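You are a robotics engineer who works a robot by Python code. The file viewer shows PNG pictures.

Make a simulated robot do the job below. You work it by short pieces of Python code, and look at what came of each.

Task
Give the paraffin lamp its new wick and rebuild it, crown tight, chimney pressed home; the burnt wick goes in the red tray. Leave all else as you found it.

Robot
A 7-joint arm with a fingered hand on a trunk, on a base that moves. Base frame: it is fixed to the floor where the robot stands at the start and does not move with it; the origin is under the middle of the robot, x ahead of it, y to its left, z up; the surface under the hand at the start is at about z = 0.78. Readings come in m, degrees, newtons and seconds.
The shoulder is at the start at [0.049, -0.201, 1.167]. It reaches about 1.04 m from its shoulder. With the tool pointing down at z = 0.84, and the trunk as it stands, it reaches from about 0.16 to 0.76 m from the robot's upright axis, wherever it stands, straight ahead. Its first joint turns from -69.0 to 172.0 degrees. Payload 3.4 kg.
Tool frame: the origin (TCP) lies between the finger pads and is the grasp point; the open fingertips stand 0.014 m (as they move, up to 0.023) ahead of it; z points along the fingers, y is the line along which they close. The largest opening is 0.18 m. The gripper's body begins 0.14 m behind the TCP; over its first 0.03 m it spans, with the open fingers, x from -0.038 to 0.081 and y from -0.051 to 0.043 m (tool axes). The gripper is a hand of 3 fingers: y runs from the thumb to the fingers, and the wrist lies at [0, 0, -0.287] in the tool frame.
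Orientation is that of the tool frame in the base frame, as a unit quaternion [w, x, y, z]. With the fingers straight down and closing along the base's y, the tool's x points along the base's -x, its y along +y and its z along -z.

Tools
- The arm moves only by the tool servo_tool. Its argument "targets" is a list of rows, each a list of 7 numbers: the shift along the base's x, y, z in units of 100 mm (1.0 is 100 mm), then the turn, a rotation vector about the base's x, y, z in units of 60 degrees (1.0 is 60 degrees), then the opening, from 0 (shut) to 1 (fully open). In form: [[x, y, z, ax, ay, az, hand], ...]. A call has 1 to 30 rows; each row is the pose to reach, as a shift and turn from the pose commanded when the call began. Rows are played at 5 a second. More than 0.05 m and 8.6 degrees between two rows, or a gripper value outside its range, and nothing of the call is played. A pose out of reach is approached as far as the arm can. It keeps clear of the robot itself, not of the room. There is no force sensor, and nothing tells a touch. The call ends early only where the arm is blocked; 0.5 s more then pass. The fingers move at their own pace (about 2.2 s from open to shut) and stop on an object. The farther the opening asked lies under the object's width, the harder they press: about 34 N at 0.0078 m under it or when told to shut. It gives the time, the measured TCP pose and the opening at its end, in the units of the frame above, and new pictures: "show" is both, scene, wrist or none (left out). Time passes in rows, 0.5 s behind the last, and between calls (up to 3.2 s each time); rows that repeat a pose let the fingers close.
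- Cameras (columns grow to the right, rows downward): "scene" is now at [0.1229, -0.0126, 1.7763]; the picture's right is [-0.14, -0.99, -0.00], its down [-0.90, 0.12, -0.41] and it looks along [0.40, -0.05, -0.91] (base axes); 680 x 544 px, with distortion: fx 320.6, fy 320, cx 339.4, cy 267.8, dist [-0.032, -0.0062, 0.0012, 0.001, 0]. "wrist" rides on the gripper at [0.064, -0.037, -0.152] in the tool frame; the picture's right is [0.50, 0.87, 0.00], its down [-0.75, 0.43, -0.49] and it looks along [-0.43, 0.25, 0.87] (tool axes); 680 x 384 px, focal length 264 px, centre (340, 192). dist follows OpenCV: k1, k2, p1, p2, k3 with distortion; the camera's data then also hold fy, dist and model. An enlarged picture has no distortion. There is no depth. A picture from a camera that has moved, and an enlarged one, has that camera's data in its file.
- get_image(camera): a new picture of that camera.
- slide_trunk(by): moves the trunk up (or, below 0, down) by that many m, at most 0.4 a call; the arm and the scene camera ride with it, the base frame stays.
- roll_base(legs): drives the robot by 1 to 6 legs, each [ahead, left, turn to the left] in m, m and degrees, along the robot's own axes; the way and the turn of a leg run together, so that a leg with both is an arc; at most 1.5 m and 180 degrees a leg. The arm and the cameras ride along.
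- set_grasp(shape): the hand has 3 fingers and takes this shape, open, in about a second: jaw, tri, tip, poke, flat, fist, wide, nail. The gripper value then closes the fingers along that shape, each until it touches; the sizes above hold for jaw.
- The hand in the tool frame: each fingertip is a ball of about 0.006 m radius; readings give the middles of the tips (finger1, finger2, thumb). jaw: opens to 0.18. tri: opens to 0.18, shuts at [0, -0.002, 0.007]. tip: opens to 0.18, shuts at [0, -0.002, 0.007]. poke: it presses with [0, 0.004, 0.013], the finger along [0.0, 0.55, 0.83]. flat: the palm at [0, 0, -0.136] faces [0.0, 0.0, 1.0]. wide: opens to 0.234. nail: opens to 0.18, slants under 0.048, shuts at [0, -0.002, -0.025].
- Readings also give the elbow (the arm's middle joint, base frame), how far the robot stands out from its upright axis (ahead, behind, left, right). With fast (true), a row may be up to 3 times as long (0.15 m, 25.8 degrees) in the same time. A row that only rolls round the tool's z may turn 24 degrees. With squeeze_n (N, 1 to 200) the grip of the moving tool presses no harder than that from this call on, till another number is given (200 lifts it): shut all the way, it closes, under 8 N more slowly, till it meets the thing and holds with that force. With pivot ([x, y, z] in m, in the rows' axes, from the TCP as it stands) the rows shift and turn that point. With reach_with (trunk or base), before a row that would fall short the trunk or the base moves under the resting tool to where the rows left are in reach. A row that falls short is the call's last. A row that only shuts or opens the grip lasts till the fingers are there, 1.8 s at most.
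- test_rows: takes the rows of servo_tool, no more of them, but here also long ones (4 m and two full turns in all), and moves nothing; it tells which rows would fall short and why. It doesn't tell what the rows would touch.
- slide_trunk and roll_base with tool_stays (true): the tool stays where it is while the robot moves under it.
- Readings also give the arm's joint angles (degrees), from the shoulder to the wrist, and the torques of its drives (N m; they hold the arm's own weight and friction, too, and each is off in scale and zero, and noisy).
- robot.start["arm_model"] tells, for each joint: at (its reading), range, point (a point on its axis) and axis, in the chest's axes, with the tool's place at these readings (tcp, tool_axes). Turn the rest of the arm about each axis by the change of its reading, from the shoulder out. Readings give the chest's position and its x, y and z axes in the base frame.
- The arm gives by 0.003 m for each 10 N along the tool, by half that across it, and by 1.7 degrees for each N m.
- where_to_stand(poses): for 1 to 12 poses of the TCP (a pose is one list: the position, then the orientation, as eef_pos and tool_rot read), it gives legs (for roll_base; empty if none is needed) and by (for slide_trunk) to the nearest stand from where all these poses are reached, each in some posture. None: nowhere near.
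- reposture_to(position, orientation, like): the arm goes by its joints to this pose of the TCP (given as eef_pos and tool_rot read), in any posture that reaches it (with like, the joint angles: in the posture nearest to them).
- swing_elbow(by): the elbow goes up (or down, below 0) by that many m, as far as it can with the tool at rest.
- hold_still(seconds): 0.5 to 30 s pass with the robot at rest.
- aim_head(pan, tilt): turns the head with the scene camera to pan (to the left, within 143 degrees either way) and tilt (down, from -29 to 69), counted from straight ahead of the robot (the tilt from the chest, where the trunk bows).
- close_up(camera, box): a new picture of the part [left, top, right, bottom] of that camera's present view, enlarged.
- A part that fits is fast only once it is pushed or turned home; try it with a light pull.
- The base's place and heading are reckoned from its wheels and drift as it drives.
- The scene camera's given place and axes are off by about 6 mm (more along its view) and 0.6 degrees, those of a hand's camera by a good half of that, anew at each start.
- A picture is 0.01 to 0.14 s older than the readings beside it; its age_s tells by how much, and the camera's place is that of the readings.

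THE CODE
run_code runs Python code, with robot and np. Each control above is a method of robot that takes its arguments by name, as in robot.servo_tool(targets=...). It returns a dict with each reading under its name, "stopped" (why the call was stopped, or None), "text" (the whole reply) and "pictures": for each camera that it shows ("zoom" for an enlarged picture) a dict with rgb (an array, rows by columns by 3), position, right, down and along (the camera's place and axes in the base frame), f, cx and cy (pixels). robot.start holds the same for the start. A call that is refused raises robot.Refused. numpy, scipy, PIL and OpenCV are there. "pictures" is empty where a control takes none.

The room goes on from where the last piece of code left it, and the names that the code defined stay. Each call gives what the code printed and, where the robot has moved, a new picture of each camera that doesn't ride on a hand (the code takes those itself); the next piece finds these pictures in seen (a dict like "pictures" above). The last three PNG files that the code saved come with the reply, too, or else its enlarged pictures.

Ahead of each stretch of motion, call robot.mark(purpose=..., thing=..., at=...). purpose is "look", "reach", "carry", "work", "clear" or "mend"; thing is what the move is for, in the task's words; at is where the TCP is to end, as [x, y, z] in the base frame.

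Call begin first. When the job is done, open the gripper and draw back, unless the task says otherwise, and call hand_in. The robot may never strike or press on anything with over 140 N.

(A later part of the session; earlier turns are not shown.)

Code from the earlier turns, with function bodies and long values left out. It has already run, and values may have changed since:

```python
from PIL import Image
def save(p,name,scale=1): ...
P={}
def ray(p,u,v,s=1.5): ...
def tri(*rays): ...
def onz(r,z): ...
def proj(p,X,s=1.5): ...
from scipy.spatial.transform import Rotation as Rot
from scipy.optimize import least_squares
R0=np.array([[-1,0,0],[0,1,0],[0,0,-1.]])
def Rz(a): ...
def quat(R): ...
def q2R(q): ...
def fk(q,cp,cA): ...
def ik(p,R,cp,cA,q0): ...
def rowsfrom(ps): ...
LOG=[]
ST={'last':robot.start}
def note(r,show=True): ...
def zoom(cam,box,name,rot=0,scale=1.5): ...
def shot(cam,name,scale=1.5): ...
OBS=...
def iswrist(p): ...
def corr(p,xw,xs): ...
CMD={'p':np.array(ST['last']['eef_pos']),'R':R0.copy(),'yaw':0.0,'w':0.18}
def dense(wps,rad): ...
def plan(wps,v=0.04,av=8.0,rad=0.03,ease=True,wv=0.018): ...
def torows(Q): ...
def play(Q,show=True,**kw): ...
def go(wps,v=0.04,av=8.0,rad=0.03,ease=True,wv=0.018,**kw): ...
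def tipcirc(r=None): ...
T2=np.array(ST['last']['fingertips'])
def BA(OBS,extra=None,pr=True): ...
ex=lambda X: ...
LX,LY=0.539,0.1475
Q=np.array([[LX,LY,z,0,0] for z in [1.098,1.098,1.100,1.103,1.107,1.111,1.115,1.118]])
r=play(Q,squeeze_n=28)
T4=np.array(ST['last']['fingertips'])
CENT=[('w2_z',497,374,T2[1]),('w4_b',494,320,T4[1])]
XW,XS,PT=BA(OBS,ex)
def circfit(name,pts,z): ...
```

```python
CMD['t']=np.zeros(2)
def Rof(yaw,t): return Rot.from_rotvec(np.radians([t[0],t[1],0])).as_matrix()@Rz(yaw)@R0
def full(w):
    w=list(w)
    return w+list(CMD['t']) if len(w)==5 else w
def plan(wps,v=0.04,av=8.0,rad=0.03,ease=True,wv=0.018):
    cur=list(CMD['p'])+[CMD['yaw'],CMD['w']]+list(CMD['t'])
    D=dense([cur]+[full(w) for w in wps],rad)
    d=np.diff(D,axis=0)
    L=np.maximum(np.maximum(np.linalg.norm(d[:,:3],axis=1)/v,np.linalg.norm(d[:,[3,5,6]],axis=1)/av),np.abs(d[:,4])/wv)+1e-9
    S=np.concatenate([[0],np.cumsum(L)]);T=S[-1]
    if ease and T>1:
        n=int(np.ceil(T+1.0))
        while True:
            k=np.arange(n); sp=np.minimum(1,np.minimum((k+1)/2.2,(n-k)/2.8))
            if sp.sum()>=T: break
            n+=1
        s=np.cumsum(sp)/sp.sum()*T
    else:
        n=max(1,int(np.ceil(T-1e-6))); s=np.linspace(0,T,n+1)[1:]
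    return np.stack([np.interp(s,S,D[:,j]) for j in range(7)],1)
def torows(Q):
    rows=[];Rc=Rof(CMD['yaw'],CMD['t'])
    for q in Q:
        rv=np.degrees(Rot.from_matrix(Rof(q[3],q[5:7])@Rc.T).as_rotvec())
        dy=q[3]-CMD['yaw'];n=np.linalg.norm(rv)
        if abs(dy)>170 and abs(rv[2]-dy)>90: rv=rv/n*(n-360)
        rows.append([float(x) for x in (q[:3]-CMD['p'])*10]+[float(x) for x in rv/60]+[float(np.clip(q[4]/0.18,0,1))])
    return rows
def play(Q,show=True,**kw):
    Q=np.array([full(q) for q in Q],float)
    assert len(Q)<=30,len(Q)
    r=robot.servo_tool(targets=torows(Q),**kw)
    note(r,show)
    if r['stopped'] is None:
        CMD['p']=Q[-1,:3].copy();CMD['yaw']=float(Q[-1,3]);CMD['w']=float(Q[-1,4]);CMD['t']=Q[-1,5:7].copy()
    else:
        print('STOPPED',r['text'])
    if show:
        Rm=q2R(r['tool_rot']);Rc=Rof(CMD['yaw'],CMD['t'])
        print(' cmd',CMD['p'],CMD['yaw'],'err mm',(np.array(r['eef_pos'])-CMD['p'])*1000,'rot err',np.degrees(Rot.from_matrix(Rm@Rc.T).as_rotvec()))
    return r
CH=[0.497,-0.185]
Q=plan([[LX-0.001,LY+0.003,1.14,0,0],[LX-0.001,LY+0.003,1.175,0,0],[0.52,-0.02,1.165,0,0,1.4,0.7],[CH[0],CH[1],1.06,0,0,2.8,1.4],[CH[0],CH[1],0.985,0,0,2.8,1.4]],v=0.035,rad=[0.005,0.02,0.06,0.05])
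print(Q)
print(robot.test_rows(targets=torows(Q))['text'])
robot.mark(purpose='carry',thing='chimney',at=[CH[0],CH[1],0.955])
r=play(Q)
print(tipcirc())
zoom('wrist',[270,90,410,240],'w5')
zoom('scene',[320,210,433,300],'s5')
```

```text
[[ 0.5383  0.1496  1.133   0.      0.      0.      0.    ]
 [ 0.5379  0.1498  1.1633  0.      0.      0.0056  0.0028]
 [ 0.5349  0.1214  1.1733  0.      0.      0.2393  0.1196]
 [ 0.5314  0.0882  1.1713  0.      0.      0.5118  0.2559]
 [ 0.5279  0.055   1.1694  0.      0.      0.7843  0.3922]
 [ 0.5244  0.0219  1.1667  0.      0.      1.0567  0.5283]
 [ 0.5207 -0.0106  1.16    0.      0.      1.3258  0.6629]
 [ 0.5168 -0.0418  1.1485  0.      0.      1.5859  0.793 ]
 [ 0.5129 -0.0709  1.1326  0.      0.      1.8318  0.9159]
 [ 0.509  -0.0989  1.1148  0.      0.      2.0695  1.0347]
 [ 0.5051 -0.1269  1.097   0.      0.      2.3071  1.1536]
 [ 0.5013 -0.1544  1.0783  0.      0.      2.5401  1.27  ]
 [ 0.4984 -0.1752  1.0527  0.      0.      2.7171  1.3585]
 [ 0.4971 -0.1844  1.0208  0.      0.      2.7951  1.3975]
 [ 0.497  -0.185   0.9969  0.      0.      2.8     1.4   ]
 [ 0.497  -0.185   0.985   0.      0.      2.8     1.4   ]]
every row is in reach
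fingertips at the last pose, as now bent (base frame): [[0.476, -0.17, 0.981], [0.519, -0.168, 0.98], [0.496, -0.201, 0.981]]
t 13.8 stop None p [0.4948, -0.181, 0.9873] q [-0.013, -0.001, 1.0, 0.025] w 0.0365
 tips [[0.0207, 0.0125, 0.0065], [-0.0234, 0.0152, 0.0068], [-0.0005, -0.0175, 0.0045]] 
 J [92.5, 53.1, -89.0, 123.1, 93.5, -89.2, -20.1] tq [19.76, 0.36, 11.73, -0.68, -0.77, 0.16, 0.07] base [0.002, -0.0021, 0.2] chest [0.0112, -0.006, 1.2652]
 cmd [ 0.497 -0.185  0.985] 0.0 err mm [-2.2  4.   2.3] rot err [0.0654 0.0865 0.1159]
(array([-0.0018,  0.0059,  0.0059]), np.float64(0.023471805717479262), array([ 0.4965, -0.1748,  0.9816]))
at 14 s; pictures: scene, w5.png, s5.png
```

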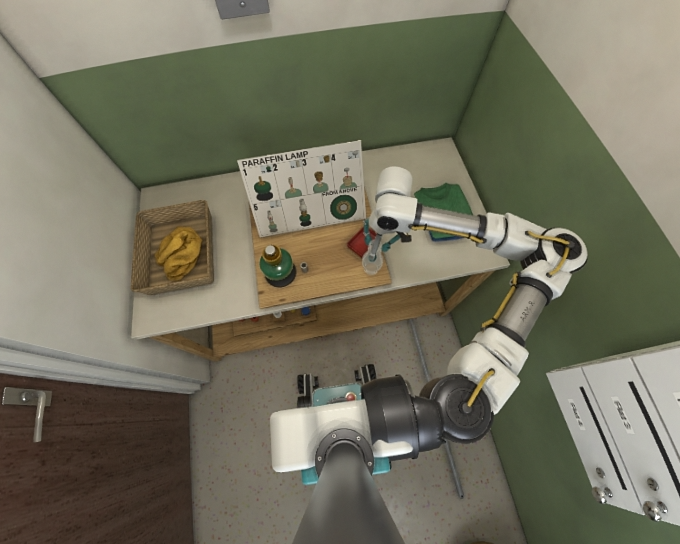

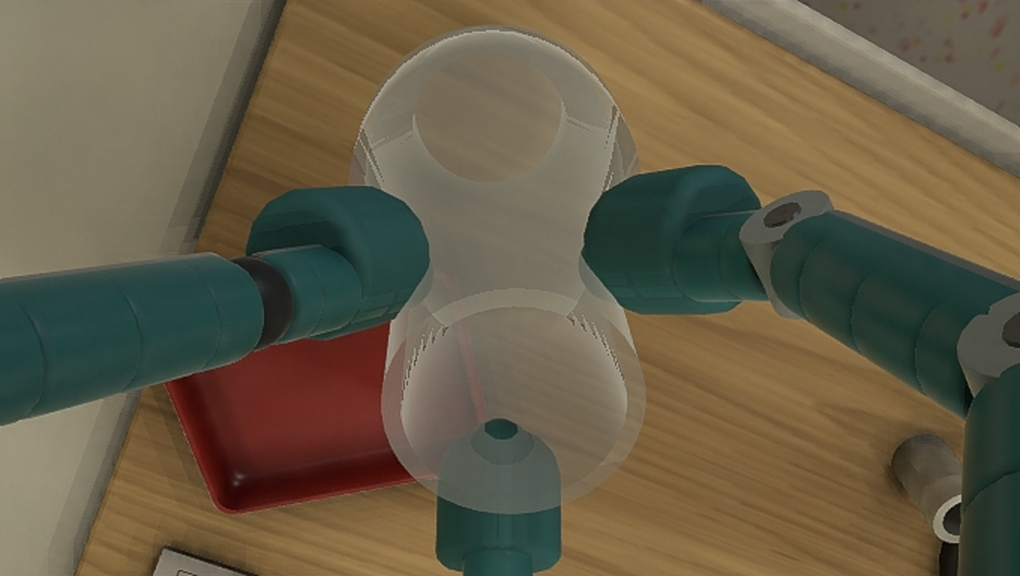

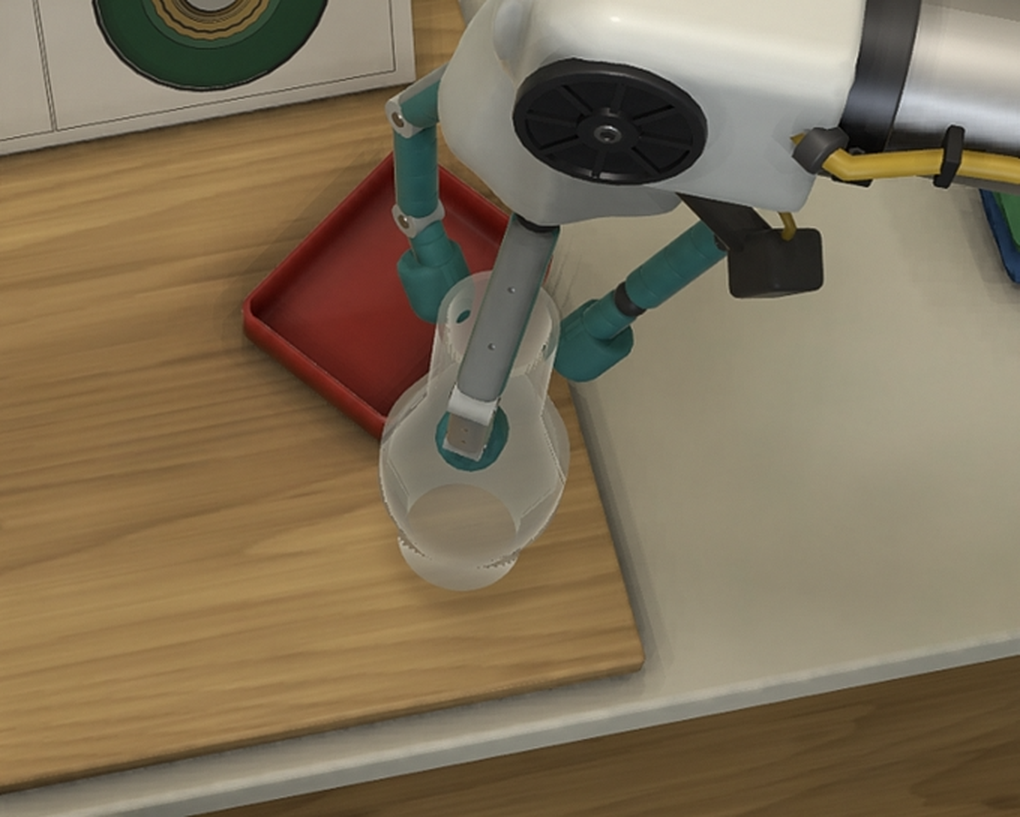

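```python
def fit3d(groups,x0):
    # groups: list of (pic,pts,radius index); x=[cx,cy,cz,r0,r1..]
    def f(x):
        res=[]
        for n,pts,ri in groups:
            p=corr(P[n],XW,XS)
            for u,v in pts:
                X=onz(ray(p,u,v),x[2]);res.append((np.linalg.norm(X[:2]-x[:2])-x[3+ri])*(1000 if iswrist(P[n]) else 500))
        return res
    s=least_squares(f,x0,x_scale=0.01);return s.x,np.round(s.fun,2)
print(fit3d([('w5',[(415,125),(430,160),(487,181),(545,158),(562,115)],0),('s5',[(407,520),(425,494),(460,484),(500,497),(516,525)],0),('s5',[(398,540),(420,576),(460,590),(500,578),(517,556)],1)],[0.496,-0.175,0.83,0.021,0.023]))
print(fit3d([('w5',[(381,400),(645,395),(513,289),(510,513),(441,493),(561,503)],0),('s5',[(438,325),(560,322),(482,272),(535,368)],0)],[0.496,-0.175,1.0,0.02]))
zoom('scene',[240,225,353,315],'s5_lamp')
zoom('scene',[235,140,375,245],'s5_card')
```

```text
(array([ 0.4953, -0.1753,  0.8318,  0.0225,  0.0238]), array([-0.15,  0.69, -0.81,  0.38,  0.03, -0.29, -0.1 , -0.18,  0.3 , -0.03,  0.46,  0.09, -0.22, -0.18, -0.15]))
(array([ 0.4997, -0.1751,  1.0002,  0.0206]), array([ 0.33,  0.28, -0.15,  0.03, -0.52, -0.1 , -0.03,  0.25,  0.5 , -0.46]))
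at 14 s; pictures: s5_lamp.png, s5_card.png
```

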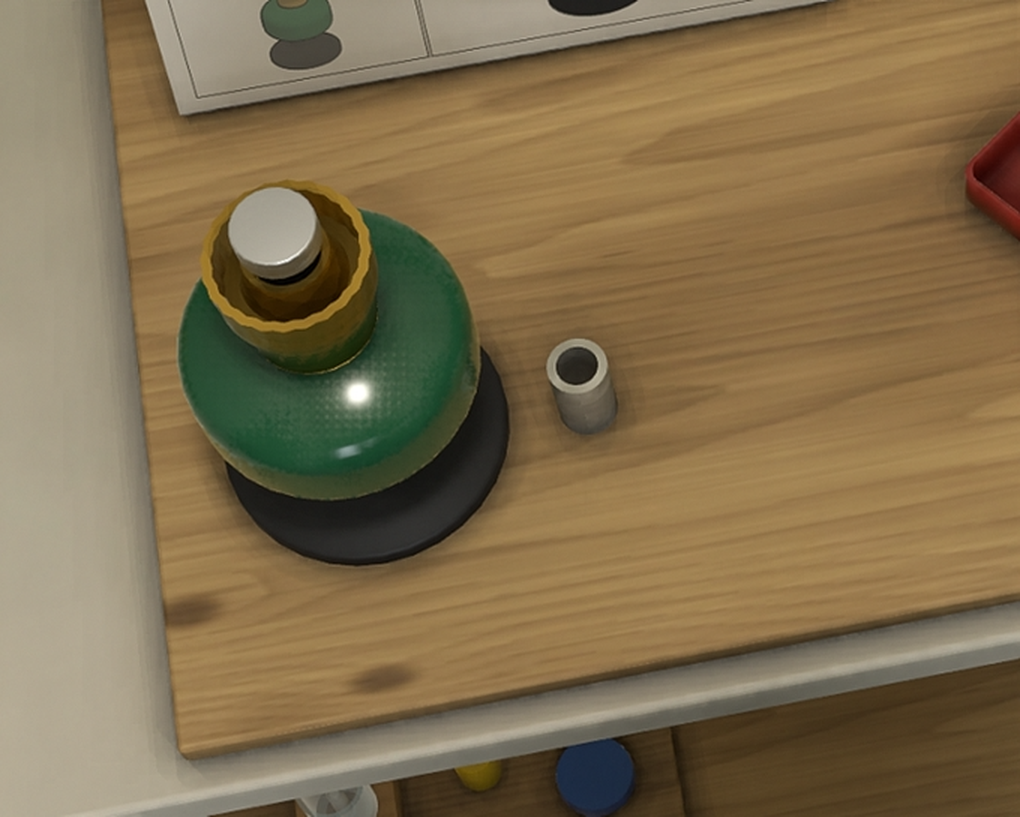

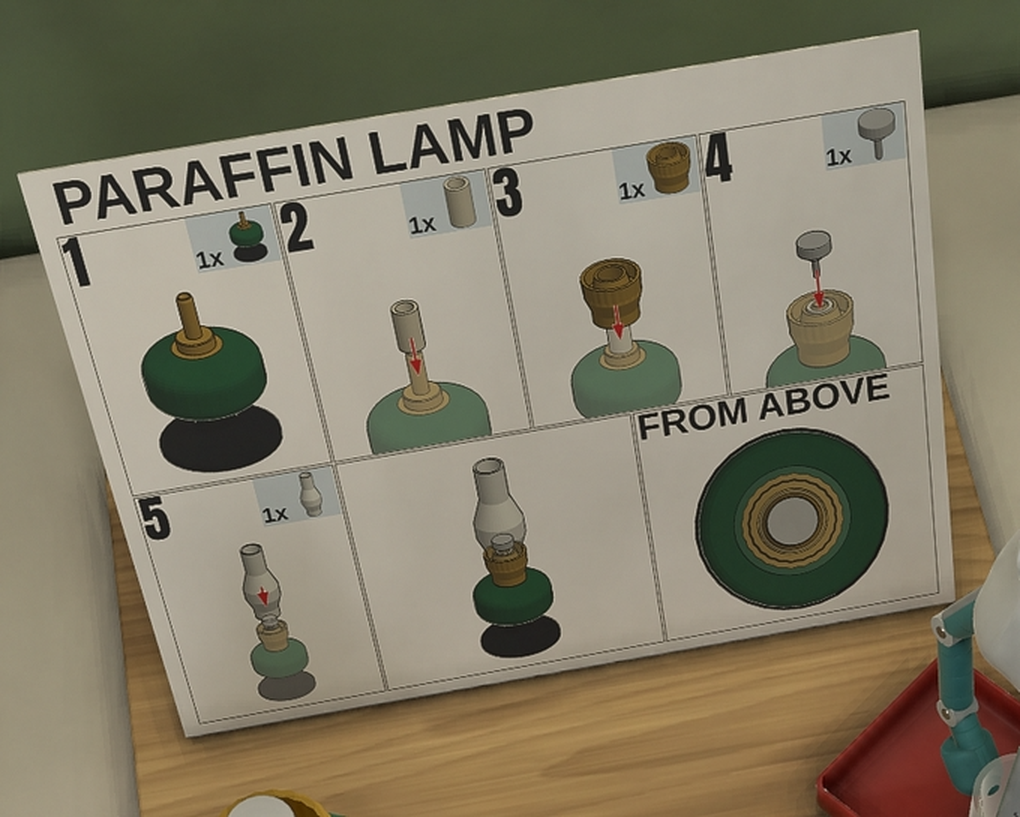

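```python
CMD['p']=np.array([0.4948,-0.1813,0.9873])
Q=plan([[0.4948,-0.1813,0.960,0,0,2.8,0.2]],v=0.014)
Q=np.vstack([Q]+[[0.4948,-0.1813,z,0,0,2.8,0.2] for z in [0.956,0.953,0.951]])
r=play(Q)
print(tipcirc())
zoom('scene',[320,210,433,300],'s6')
zoom('wrist',[270,90,410,240],'w6')
```

```text
t 15.7 stop None p [0.4943, -0.182, 0.9509] q [-0.005, 0.0, 1.0, 0.024] w 0.0357
 tips [[0.0197, 0.0129, 0.0067], [-0.0234, 0.0152, 0.0068], [-0.0001, -0.019, 0.0058]] 
 J [88.9, 53.6, -90.7, 123.8, 88.3, -86.2, -19.8] tq [20.54, -0.35, 12.41, -0.26, -0.78, 0.18, -0.01] base [0.002, -0.0021, 0.2] chest [0.0112, -0.0059, 1.2652]
 cmd [ 0.4948 -0.1813  0.951 ] 0.0 err mm [-0.5 -0.7 -0.1] rot err [-0.0503  0.3727  0.0092]
(array([-0.0024,  0.0045,  0.0064]), np.float64(0.023605852081581596), array([ 0.4966, -0.1772,  0.9447]))
at 16 s; pictures: scene, s6.png, w6.png
```

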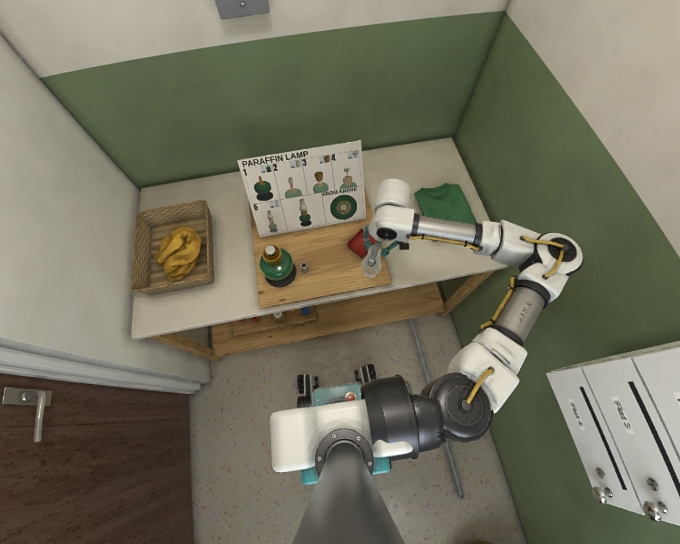

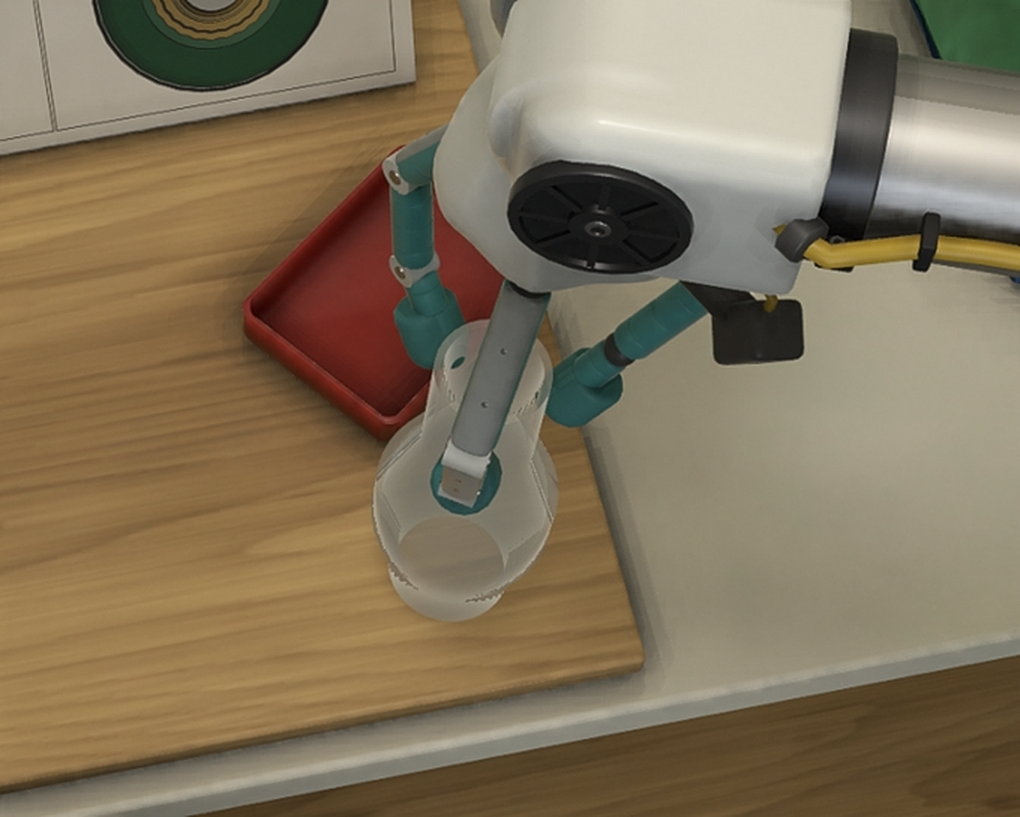

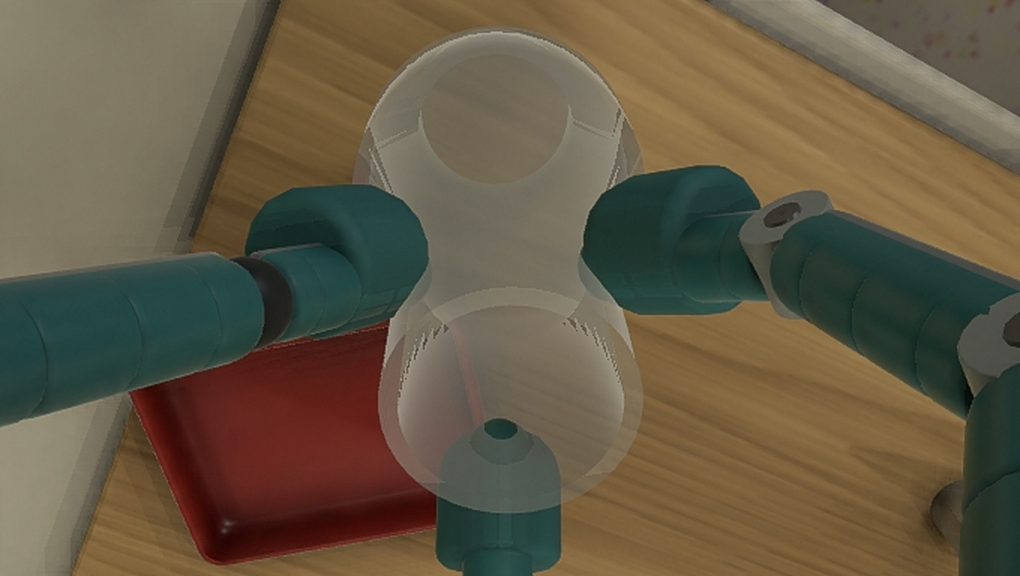

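```python
print(fit3d([('w6',[(420,125),(436,162),(493,184),(551,160),(569,115)],0),('s6',[(399,553),(415,527),(450,517),(488,528),(504,556)],0),('s6',[(390,575),(410,606),(447,620),(485,610),(503,588)],1)],[0.496,-0.175,0.80,0.021,0.023]))
print(fit3d([('w6',[(378,400),(642,395),(510,287),(508,513),(440,494),(561,501)],0),('s6',[(432,372),(553,370),(482,319)],0)],[0.496,-0.175,.97,0.02]))
p=corr(P['s6'],XW,XS)
for z in [0.793,0.796,0.80]: print(onz(ray(p,643,660),z))
shot('wrist','w6f')
```

```text
(array([ 0.4964, -0.174 ,  0.7972,  0.0226,  0.0235]), array([-0.05,  0.58, -0.61,  0.24,  0.15, -0.61, -0.14, -0.25,  0.44, -0.06,  0.57,  0.17, -0.18, -0.25, -0.31]))
(array([ 0.4991, -0.176 ,  0.9647,  0.0211]), array([ 0.02,  0.07, -0.11,  0.22, -0.45, -0.16,  0.03,  0.24,  0.58]))
[ 0.4478 -0.2441  0.793 ]
[ 0.4467 -0.2435  0.796 ]
[ 0.4453 -0.2426  0.8   ]
at 16 s; pictures: w6f.png
```

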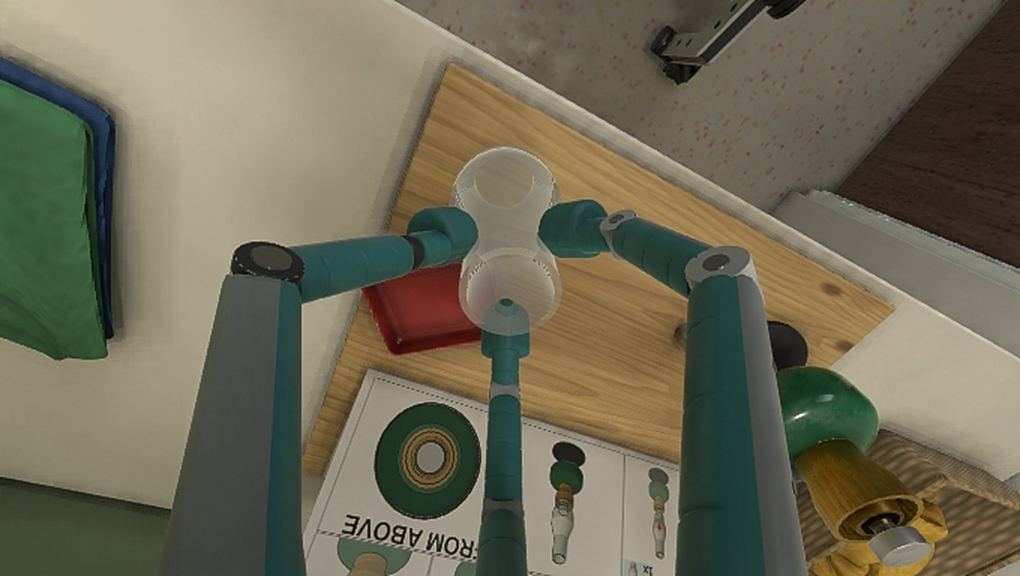

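```python
zoom('wrist',[510,280,660,384],'w6_lamp')
zoom('wrist',[500,170,620,260],'w6_c')
zoom('wrist',[230,20,350,100],'w6_c2')
```

```text
at 16 s; pictures: w6_lamp.png, w6_c.png, w6_c2.png
```

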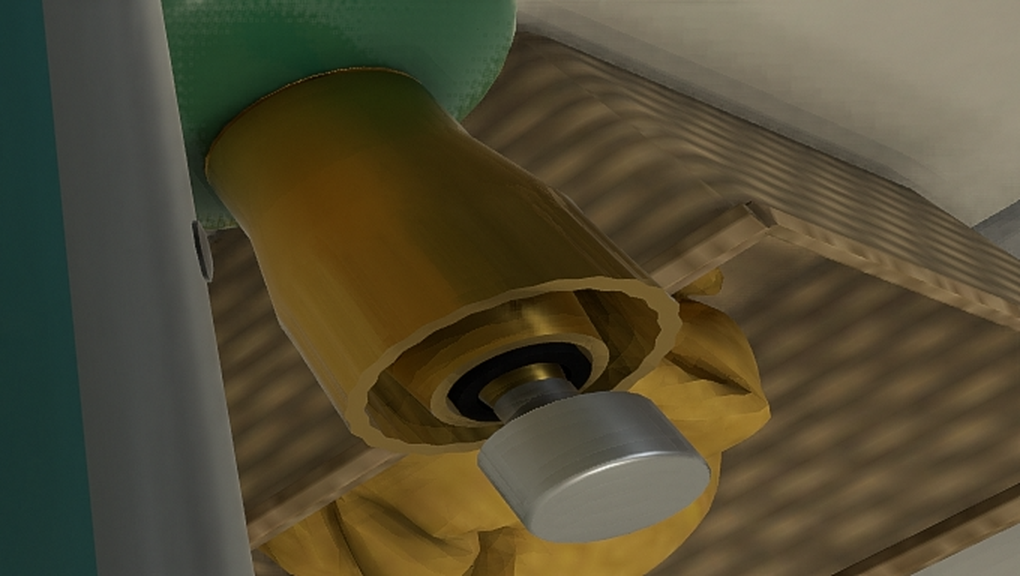

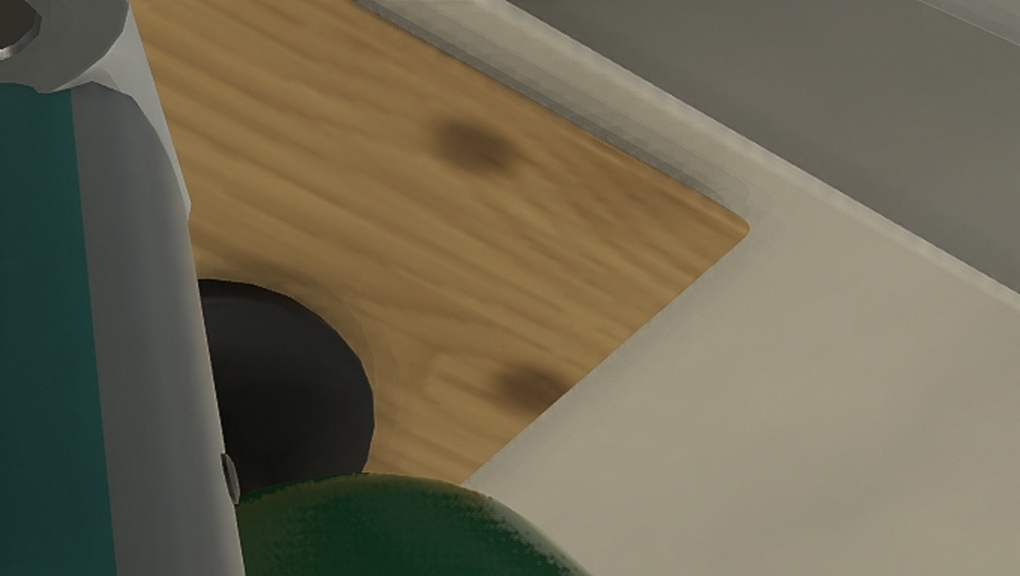

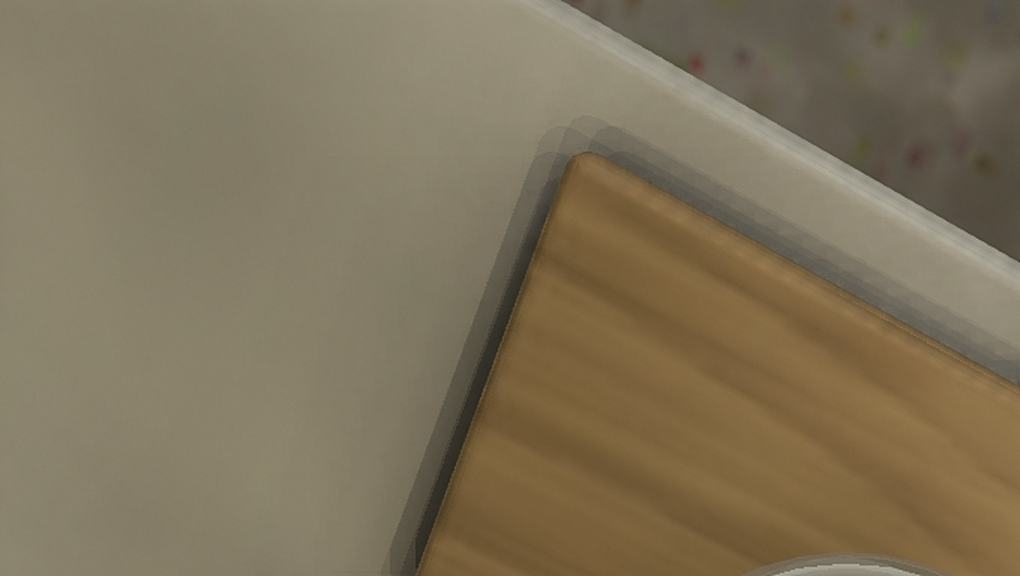

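```python
OBS['spr']+=[('w6_lamp',620,497),('s5_lamp',274,226)]
OBS['corner']+=[('w6_c',751,229),('s5_lamp',183,752)]
OBS['knot2']+=[('w6_c',476,147),('s5_lamp',384,678)]
OBS['wick']+=[('s5_lamp',577,365)]
OBS['cornerR']=[('w6_c2',580,156),('s6',643,660),('w1',257,-3)][:2]
OBS['cardBR']+=[('w6f',369,369),('s6',415,82)]
OBS['trayF']+=[('w6',210,565)]
ex2=lambda X:ex(X)+[(X['cornerR'][2]-X['corner'][2])/0.001]
XW,XS,PT=BA(OBS,ex2)
def overlay(name,circles,out='ov.png',s=1.5):
    from PIL import ImageDraw
    p=corr(P[name],XW,XS)
    im=Image.fromarray(P[name]['rgb'].astype(np.uint8));im=im.resize((int(im.width*s),int(im.height*s)),Image.LANCZOS);d=ImageDraw.Draw(im)
    for c in circles:
        a=np.linspace(0,2*np.pi,73);X=np.c_[c[0]+c[3]*np.cos(a),c[1]+c[3]*np.sin(a),0*a+c[2]]
        for u,v in proj(p,X,s): d.ellipse([u-1,v-1,u+1,v+1],fill=(255,0,255))
    im.save(out)
def onaxis(name,u,v,xy):
    o,d=ray(corr(P[name],XW,XS),u,v);t=((np.array(xy)-o[:2])@d[:2])/(d[:2]@d[:2]);X=o+t*d
    return X[2],np.linalg.norm(X[:2]-xy)
def ringfit(name,pts,xy,x0=(0.95,0.02)):
    p=corr(P[name],XW,XS)
    s=least_squares(lambda x:[(np.linalg.norm(onz(ray(p,u,v),x[0])[:2]-xy)-x[1])*1000 for u,v in pts],x0,x_scale=0.01)
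    return s.x,s.fun.round(1)
AX=PT['spr'][:2]
print('crown outer',ringfit('w6_lamp',[(345,415),(362,375),(410,335),(500,295),(600,277),(660,287),(681,325),(660,368),(375,447),(440,452)],AX))
print('crown inner',ringfit('w6_lamp',[(363,412),(380,373),(425,340),(505,303),(595,289),(645,298),(659,328),(645,362),(385,437),(440,444)],AX))
print('cone outer',ringfit('w6_lamp',[(431,398),(470,352),(550,333),(609,358),(450,421)],AX))
print('cone inner',ringfit('w6_lamp',[(447,395),(480,360),(548,342),(592,364),(470,417)],AX))
print('head bottom',ringfit('w6_lamp',[(478,461),(510,422),(590,392),(640,395)],AX))
print('head top',ringfit('w6_lamp',[(527,520),(570,480),(660,454),(709,472),(660,522),(560,543)],AX))
print('crown base',ringfit('w6_lamp',[(206,165),(225,128),(280,92),(360,68),(410,75)],AX))
print('crown outer s',ringfit('s5_lamp',[(203,260),(371,250),(287,181),(285,331)],AX))
```

```text
cost 19.9 xw [ 0.0029 -0.0007 -0.0002] [-0.0032  0.1472  0.0001] xs [-0.0037 -0.0004 -0.001 ] [-0.3996 -0.3399  0.0512] rb 0.006
spr [0.541  0.1504 0.9807] [0.0025 0.0015 0.003 ]
wick [0.539  0.0599 0.8385] [0.0029 0.0017 0.0038]
chim [0.5407 0.1503 1.1113] [0.0025 0.0015 0.0028]
corner [0.4174 0.2307 0.7943] [0.0028 0.0018 0.0032]
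knot [0.4734 0.2242 0.7947] [0.0029 0.0019 0.0033]
knot2 [0.435  0.1507 0.7947] [0.0028 0.002  0.0033]
trayL [ 0.6159 -0.1066  0.8153] [0.0031 0.0018 0.0037]
trayF [ 0.6831 -0.1852  0.8153] [0.0034 0.0018 0.0036]
trayR [ 0.6214 -0.2379  0.8154] [0.0032 0.0023 0.0037]
cardBR [ 0.7227 -0.1975  0.8011] [0.0034 0.0019 0.0039]
cardTL [0.842  0.2278 1.0614] [0.0145 0.0053 0.0091]
cornerR [ 0.4467 -0.2436  0.7943] [0.0027 0.0017 0.0033]
crown outer (array([0.9578, 0.0301]), array([ 0.2,  0.1, -0. , -0.3,  0. ,  0.2, -0.1,  0.9,  0. , -1. ]))
crown inner (array([0.9578, 0.0265]), array([ 0.5,  0.3, -0.7, -0.1, -0. ,  0.4, -0.4,  0.1,  0.3, -0.5]))
cone outer (array([0.9592, 0.016 ]), array([-0.5,  1.1, -1. ,  0.5, -0.1]))
cone inner (array([0.9595, 0.0131]), array([-0.2,  0.5, -0.5,  0.1,  0.1]))
head bottom (array([0.9698, 0.0151]), array([ 0.1, -0.1,  0.2, -0.1]))
head top (array([0.9806, 0.0153]), array([ 0. ,  0.2,  0.1, -0.6,  0.3,  0. ]))
crown base (array([1.103 , 0.3909]), array([0., 0., 0., 0., 0.]))
crown outer s (array([0.9579, 0.0298]), array([-0.5,  0.5,  0.2, -0.2]))
at 16 s; pictures: none, as the robot has not moved
```

```python
LX,LY=0.5408,0.1503
c=CMD['p'].copy()
robot.mark(purpose='clear',thing='chimney',at=[c[0],c[1],1.01])
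Q=np.array([[c[0],c[1],c[2],0,0.062,2.8,0.2]])
r=play(Q,show=False)
Q=plan([[c[0]+0.002,c[1]+0.004,1.02,0,0.07,2.0,0.1],[0.53,0.02,1.035,0,0.06,0.5,0],[LX,LY,1.03,0,0.052,0,0],[LX,LY,1.002,0,0.05,0,0]],v=0.04,rad=[0.025,0.05,0.025])
robot.mark(purpose='reach',thing='spreader',at=[LX,LY,0.983])
r=play(Q)
zoom('wrist',[280,150,400,260],'w7')
shot('wrist','w7f')
zoom('scene',[320,210,433,300],'s7')
```

```text
t 20.0 stop None p [0.5441, 0.1479, 1.0014] q [0.0, 0.0, 1.0, 0.001] w 0.0489
 tips [[0.0267, 0.0158, 0.0074], [-0.0265, 0.0163, 0.0074], [0.0002, -0.0306, 0.0075]] 
 J [93.4, 3.9, -89.6, 89.3, 91.9, -90.7, -4.6] tq [25.46, -0.44, 11.8, 0.25, -0.85, 0.23, 0.1] base [0.002, -0.0022, 0.2] chest [0.0111, -0.0016, 1.2718]
 cmd [0.5408 0.1503 1.002 ] 0.0 err mm [ 3.3 -2.4 -0.6] rot err [0.1146 0.     0.    ]
at 20 s; pictures: scene, w7.png, w7f.png, s7.png
```

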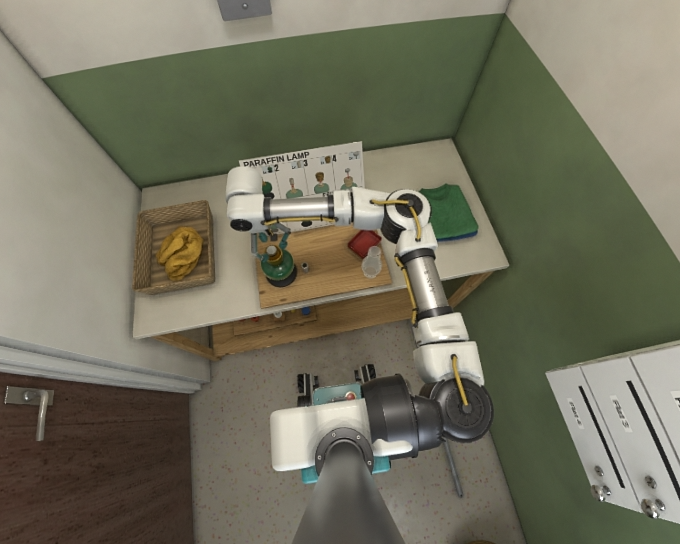

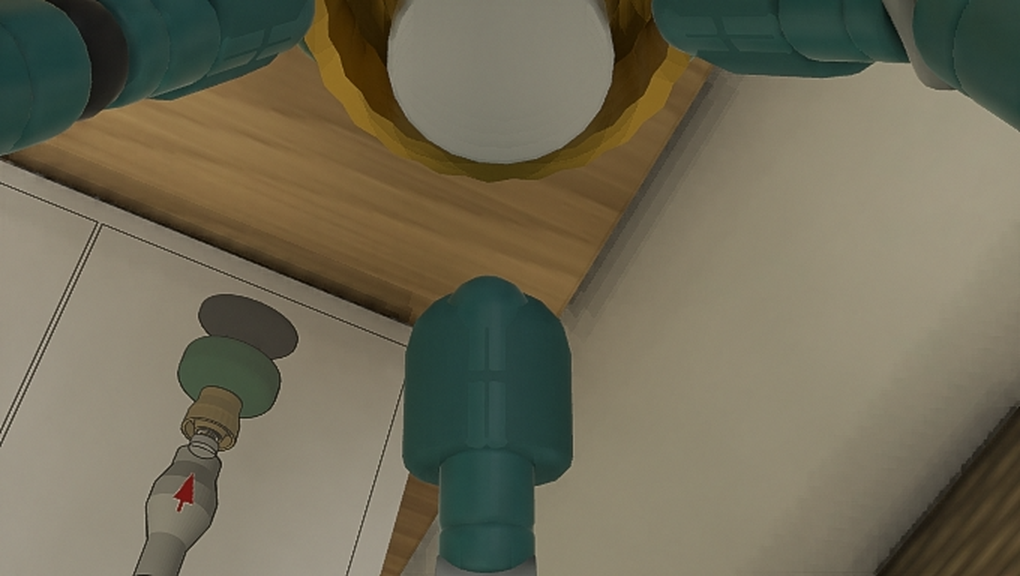

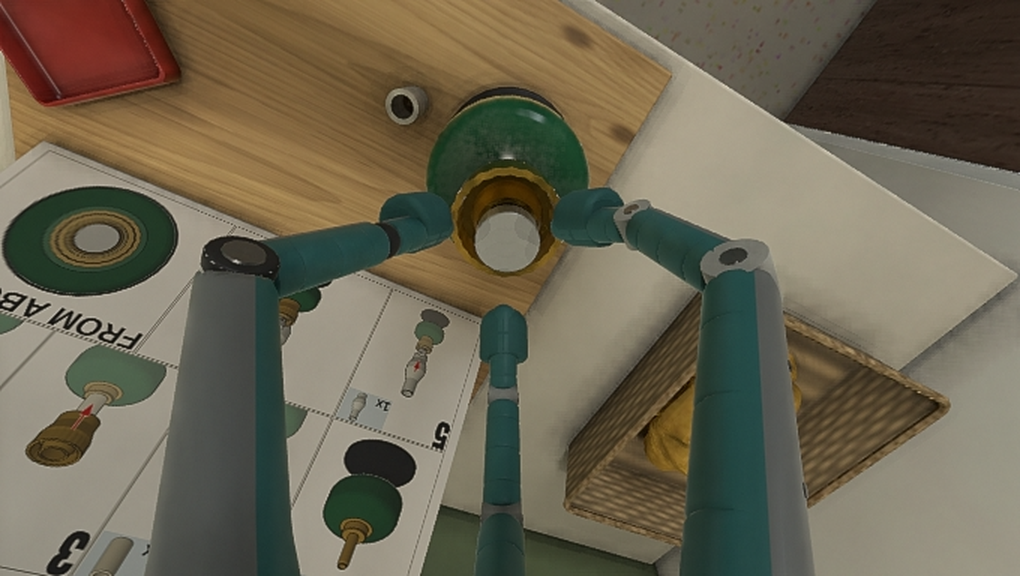

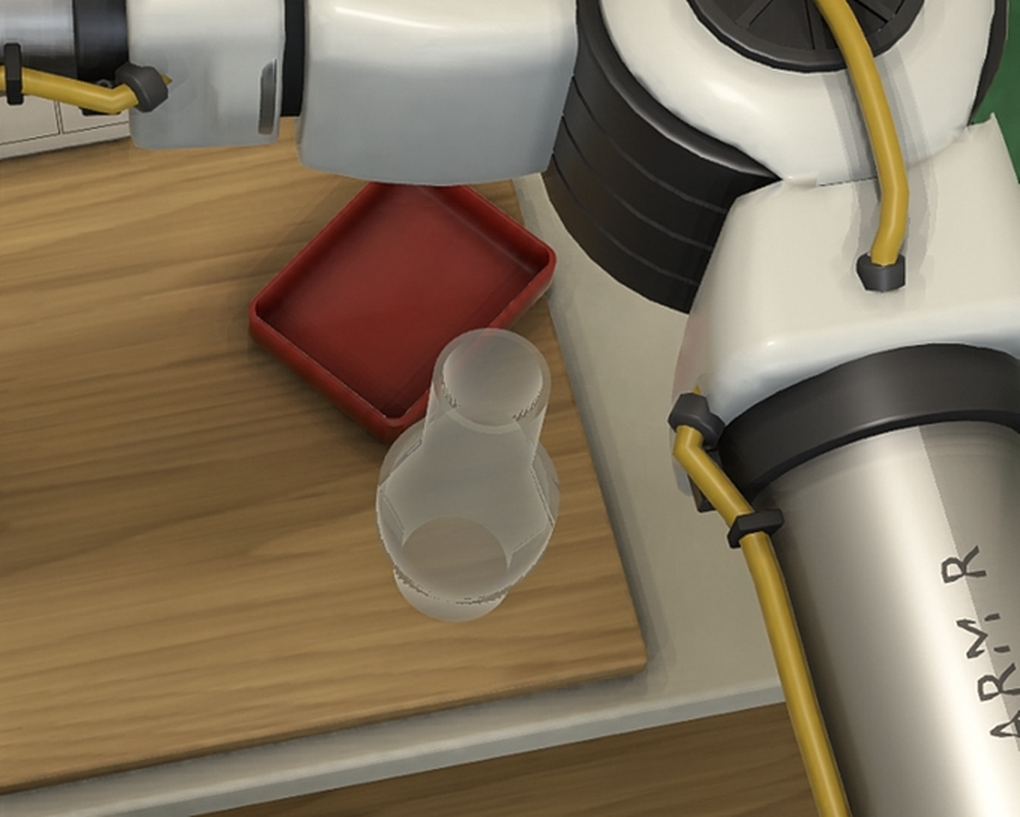

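```python
for L in LOG:
    p,R,_=fk(L['joint angles'],np.array(L['chest position']),L['chest axes'])
    print(L['time'],L['eef_pos'],(p-np.array(L['eef_pos']))*1000,L['chest position'],L['chest axes'][2],L['gripper_width'])
for n in ['w0','w1','w2','w3_z','w4','w5','w6','w7']:
    print(n,P[n]['R'].T@(P[n]['position']-P[n]['eef']))
zoom('wrist',[280,100,400,200],'w7b')
```

```text
2.0 [0.4403, 0.0507, 1.1571] [-2.2691  4.1875  2.2062] [0.0125, -0.0021, 1.267] [0.0277, -0.0023, 0.9996] 0.1797
4.0 [0.5411, 0.1449, 1.1521] [-3.4908  0.6355  2.9421] [0.0121, -0.003, 1.2699] [0.0273, -0.0014, 0.9996] 0.0935
7.8 [0.5373, 0.15, 1.0986] [-2.7439 -0.1782  4.2985] [0.0122, -0.0031, 1.2699] [0.0274, -0.0015, 0.9996] 0.0367
10.0 [0.5369, 0.1506, 1.1207] [-1.8374  1.4351  1.6021] [0.0124, -0.0021, 1.273] [0.0259, -0.0014, 0.9997] 0.0374
13.8 [0.4948, -0.181, 0.9873] [-3.0162  1.7736  2.0832] [0.0112, -0.006, 1.2652] [0.0283, -0.0046, 0.9996] 0.0365
15.7 [0.4943, -0.182, 0.9509] [-1.7247  1.6289  3.7039] [0.0112, -0.0059, 1.2652] [0.0283, -0.0045, 0.9996] 0.0357
17.0 [0.4944, -0.1818, 0.9512] [-2.5387  1.1255  3.3257] [0.0111, -0.0059, 1.2652] [0.0282, -0.0045, 0.9996] 0.0619
20.0 [0.5441, 0.1479, 1.0014] [-3.97    3.2576  2.1961] [0.0111, -0.0016, 1.2718] [0.0263, -0.0012, 0.9997] 0.0489
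w0 [ 0.064  -0.0369 -0.1534]
w1 [ 0.0637 -0.0363 -0.1529]
w2 [ 0.0647 -0.0369 -0.1523]
w3_z [ 0.0642 -0.0387 -0.1535]
w4 [ 0.0634 -0.0375 -0.1517]
w5 [ 0.0634 -0.0366 -0.1511]
w6 [ 0.0642 -0.0371 -0.1534]
w7 [ 0.0659 -0.0358 -0.1523]
at 20 s; pictures: w7b.png
```

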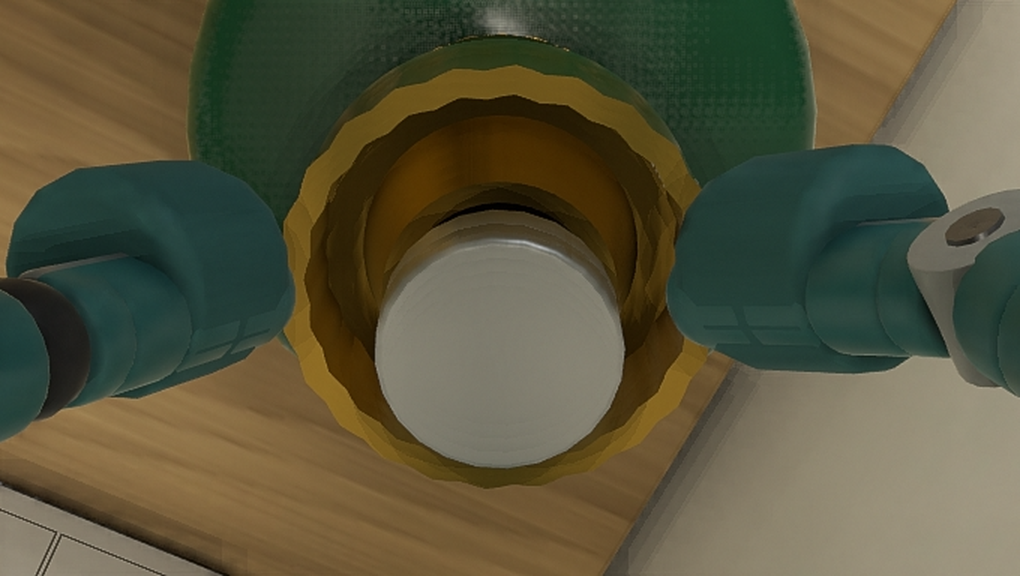

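```python
CAMT=np.array([0.0642,-0.0370,-0.1525])
def camtcp(p):
    return np.array(p['position'])-p['R']@CAMT
for n in P:
    if iswrist(P[n]): P[n]['eef']=camtcp(P[n])
T7=np.array(ST['last']['fingertips'])
OBS['spr']+=[('w7b',500,352)]
OBS['wick']+=[('w7f',402,106)]
OBS['corner']+=[('w7f',672,73)]
OBS['knot2']+=[('w7f',577,37)]
OBS['cardBR']+=[('w7f',45,142)]
OBS['chim2']=[('s7',492,380),('w6',510,400)]
del OBS['chim2']
CENT+=[('w7',488,310,T7[1])]
XW,XS,PT=BA(OBS,ex2)
print(circfit('w7b',[(376,355),(624,350),(495,238),(497,468),(412,437),(590,430)],0.9807))
print(circfit('w7b',[(283,230),(515,66),(390,95),(625,100),(330,410),(490,488),(640,440)],0.958))
print('tcp',P['w7b']['eef'],tipcirc())
print(proj(corr(P['w7b'],XW,XS),P['w7b']['eef']+T7@P['w7b']['R'].T),proj(corr(P['w7'],XW,XS),P['w7']['eef']+T7@P['w7']['R'].T))
```

```text
cost 23.2 xw [ 0.0027 -0.0006 -0.    ] [ 0.2027  0.1957 -0.081 ] xs [-0.0034 -0.001  -0.0009] [-0.4892 -0.3144 -0.0715] rb 0.006
spr [0.5399 0.1499 0.9795] [0.0025 0.0015 0.0029]
wick [0.5376 0.0592 0.8377] [0.0027 0.0016 0.0036]
chim [0.5399 0.15   1.1105] [0.0025 0.0015 0.0028]
corner [0.4156 0.2297 0.7935] [0.0027 0.0018 0.0032]
knot [0.4716 0.2233 0.7939] [0.0028 0.0018 0.0032]
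knot2 [0.4335 0.1498 0.794 ] [0.0027 0.0019 0.0032]
trayL [ 0.6147 -0.1072  0.815 ] [0.003  0.0018 0.0036]
trayF [ 0.6818 -0.1854  0.8149] [0.0032 0.0018 0.0036]
trayR [ 0.6204 -0.2385  0.815 ] [0.0031 0.0022 0.0036]
cardBR [ 0.7217 -0.1978  0.8003] [0.0032 0.0019 0.0037]
cardTL [0.8421 0.2284 1.0589] [0.0145 0.0053 0.0091]
cornerR [ 0.446  -0.2443  0.7935] [0.0026 0.0016 0.0033]
(array([0.5393, 0.1494, 0.9807]), np.float64(0.0151), array([-0.0001,  0.0001, -0.    , -0.    ,  0.0002, -0.0001]))
(array([0.5391, 0.1495, 0.958 ]), np.float64(0.0299), array([ 0.0002, -0.    , -0.0002,  0.0002, -0.0001,  0.0001, -0.0001]))
tcp [0.5424 0.1491 1.0012] (array([-0.    ,  0.0003,  0.0074]), np.float64(0.030909948478133047), array([0.5441, 0.1482, 0.994 ]))
[[726.4128 297.8147]
 [490.9709 647.3181]
 [243.1206 293.8246]] [[706.7539   8.8989]
 [492.7242 326.6168]
 [267.4146   5.2718]]
at 20 s; pictures: none, as the robot has not moved
```

```python
CMD['p']=P['w7b']['eef'].copy()
LX,LY=0.5396,0.1497
robot.mark(purpose='reach',thing='spreader',at=[LX,LY,0.982])
Q=plan([[LX,LY,0.992,0,0.044],[LX,LY,0.982,0,0.038]],v=0.01,rad=0.004)
Q=np.vstack([Q,[LX,LY,0.982,0,0,0,0]])
r=play(Q,squeeze_n=6)
print(tipcirc())
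zoom('wrist',[280,125,400,225],'w8');print(camtcp(P['w8']))
zoom('scene',[230,210,330,290],'s8')
```

```text
t 22.3 stop None p [0.5399, 0.1491, 0.9837] q [0.0, 0.0, 1.0, 0.001] w 0.027
 tips [[0.0168, 0.0083, 0.0063], [-0.0176, 0.0101, 0.0065], [-0.0002, -0.0197, 0.0075]] 
 J [92.0, 4.1, -90.5, 90.2, 90.5, -89.5, -3.9] tq [25.95, -0.51, 11.94, -0.52, -0.7, 0.04, 0.03] base [0.002, -0.0021, 0.2] chest [0.011, -0.0019, 1.2718]
 cmd [0.5396 0.1497 0.982 ] 0.0 err mm [ 0.3 -0.6  1.7] rot err [0.1146 0.     0.    ]
(array([-0.0009, -0.0001,  0.0068]), np.float64(0.019590361852461564), array([0.5408, 0.149 , 0.9769]))
[0.5399 0.1502 0.9834]
at 22 s; pictures: scene, w8.png, s8.png
```

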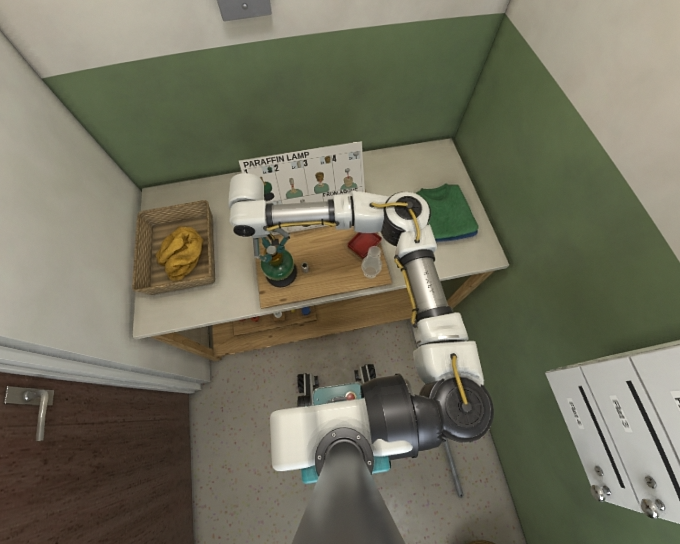

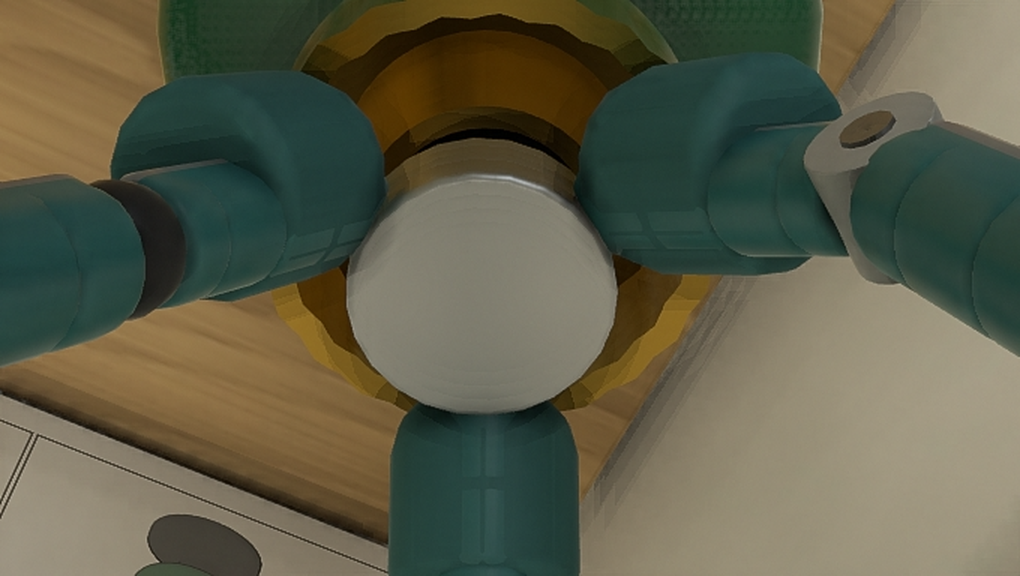

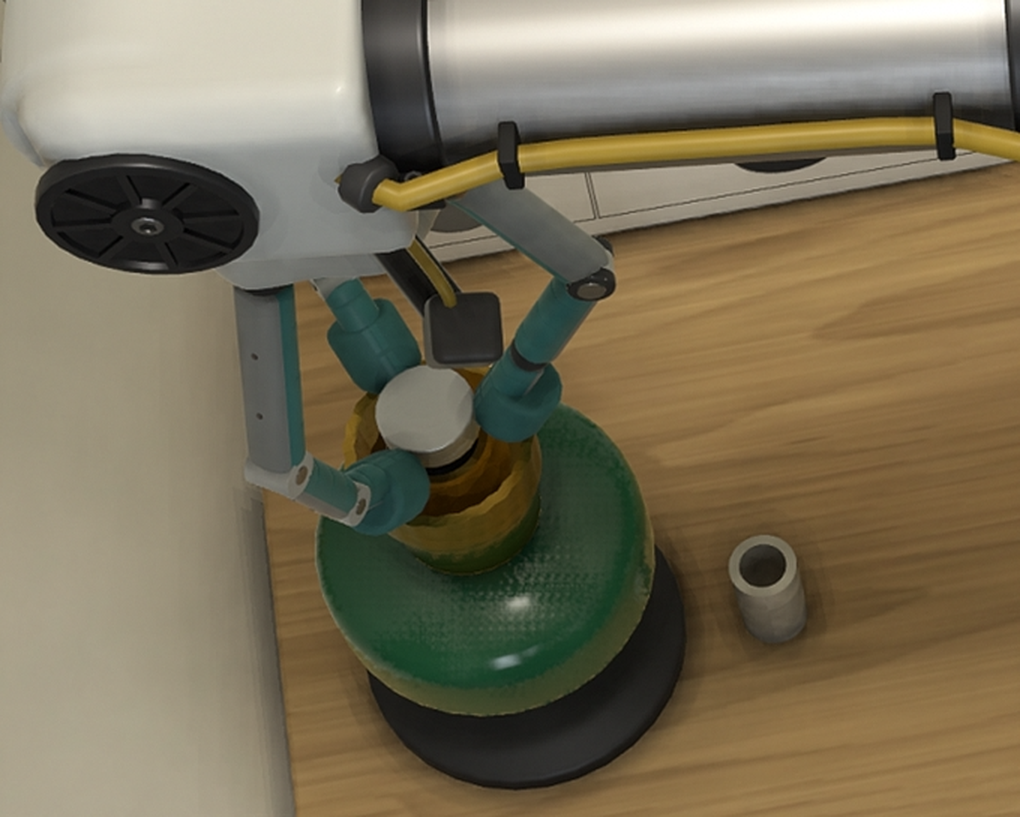

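```python
CMD['w']=0.0
WX,WY=0.5385,0.0594
robot.mark(purpose='carry',thing='spreader',at=[WX,WY,0.854])
Q1=plan([[LX,LY,1.012,0,0],[LX,LY,1.035,0,0],[WX,WY,1.03,0,0],[WX,WY,0.90,0,0]],v=0.025,rad=[0.001,0.018,0.035])
print(Q1[:,:3])
r=play(Q1)
print(tipcirc())
zoom('wrist',[280,110,400,225],'w9');print(camtcp(P['w9']))
zoom('scene',[255,215,355,295],'s9')
```

```text
[[0.5396 0.1497 0.9931]
 [0.5396 0.1497 1.0154]
 [0.5395 0.1392 1.0338]
 [0.5392 0.1148 1.0331]
 [0.5389 0.0903 1.0315]
 [0.5386 0.0684 1.0219]
 [0.5385 0.0596 0.9996]
 [0.5385 0.0594 0.9752]
 [0.5385 0.0594 0.9507]
 [0.5385 0.0594 0.9262]
 [0.5385 0.0594 0.9087]
 [0.5385 0.0594 0.9   ]]
t 25.3 stop None p [0.5382, 0.0594, 0.9013] q [0.0, 0.0, 1.0, 0.001] w 0.0271
 tips [[0.0167, 0.0104, 0.0072], [-0.0176, 0.0101, 0.0065], [-0.0002, -0.0197, 0.0075]] 
 J [86.4, 16.6, -95.7, 100.7, 83.7, -84.0, -5.3] tq [24.95, -0.82, 11.97, 0.63, -0.74, 0.22, 0.12] base [0.002, -0.0021, 0.2] chest [0.0114, -0.0023, 1.2675]
 cmd [0.5385 0.0594 0.9   ] 0.0 err mm [-0.3  0.   1.3] rot err [0.1146 0.     0.    ]
(array([-0.0004,  0.0002,  0.0071]), np.float64(0.019885952033277893), array([0.5386, 0.0596, 0.8942]))
[0.5387 0.0596 0.9012]
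at 25 s; pictures: scene, w9.png, s9.png
```

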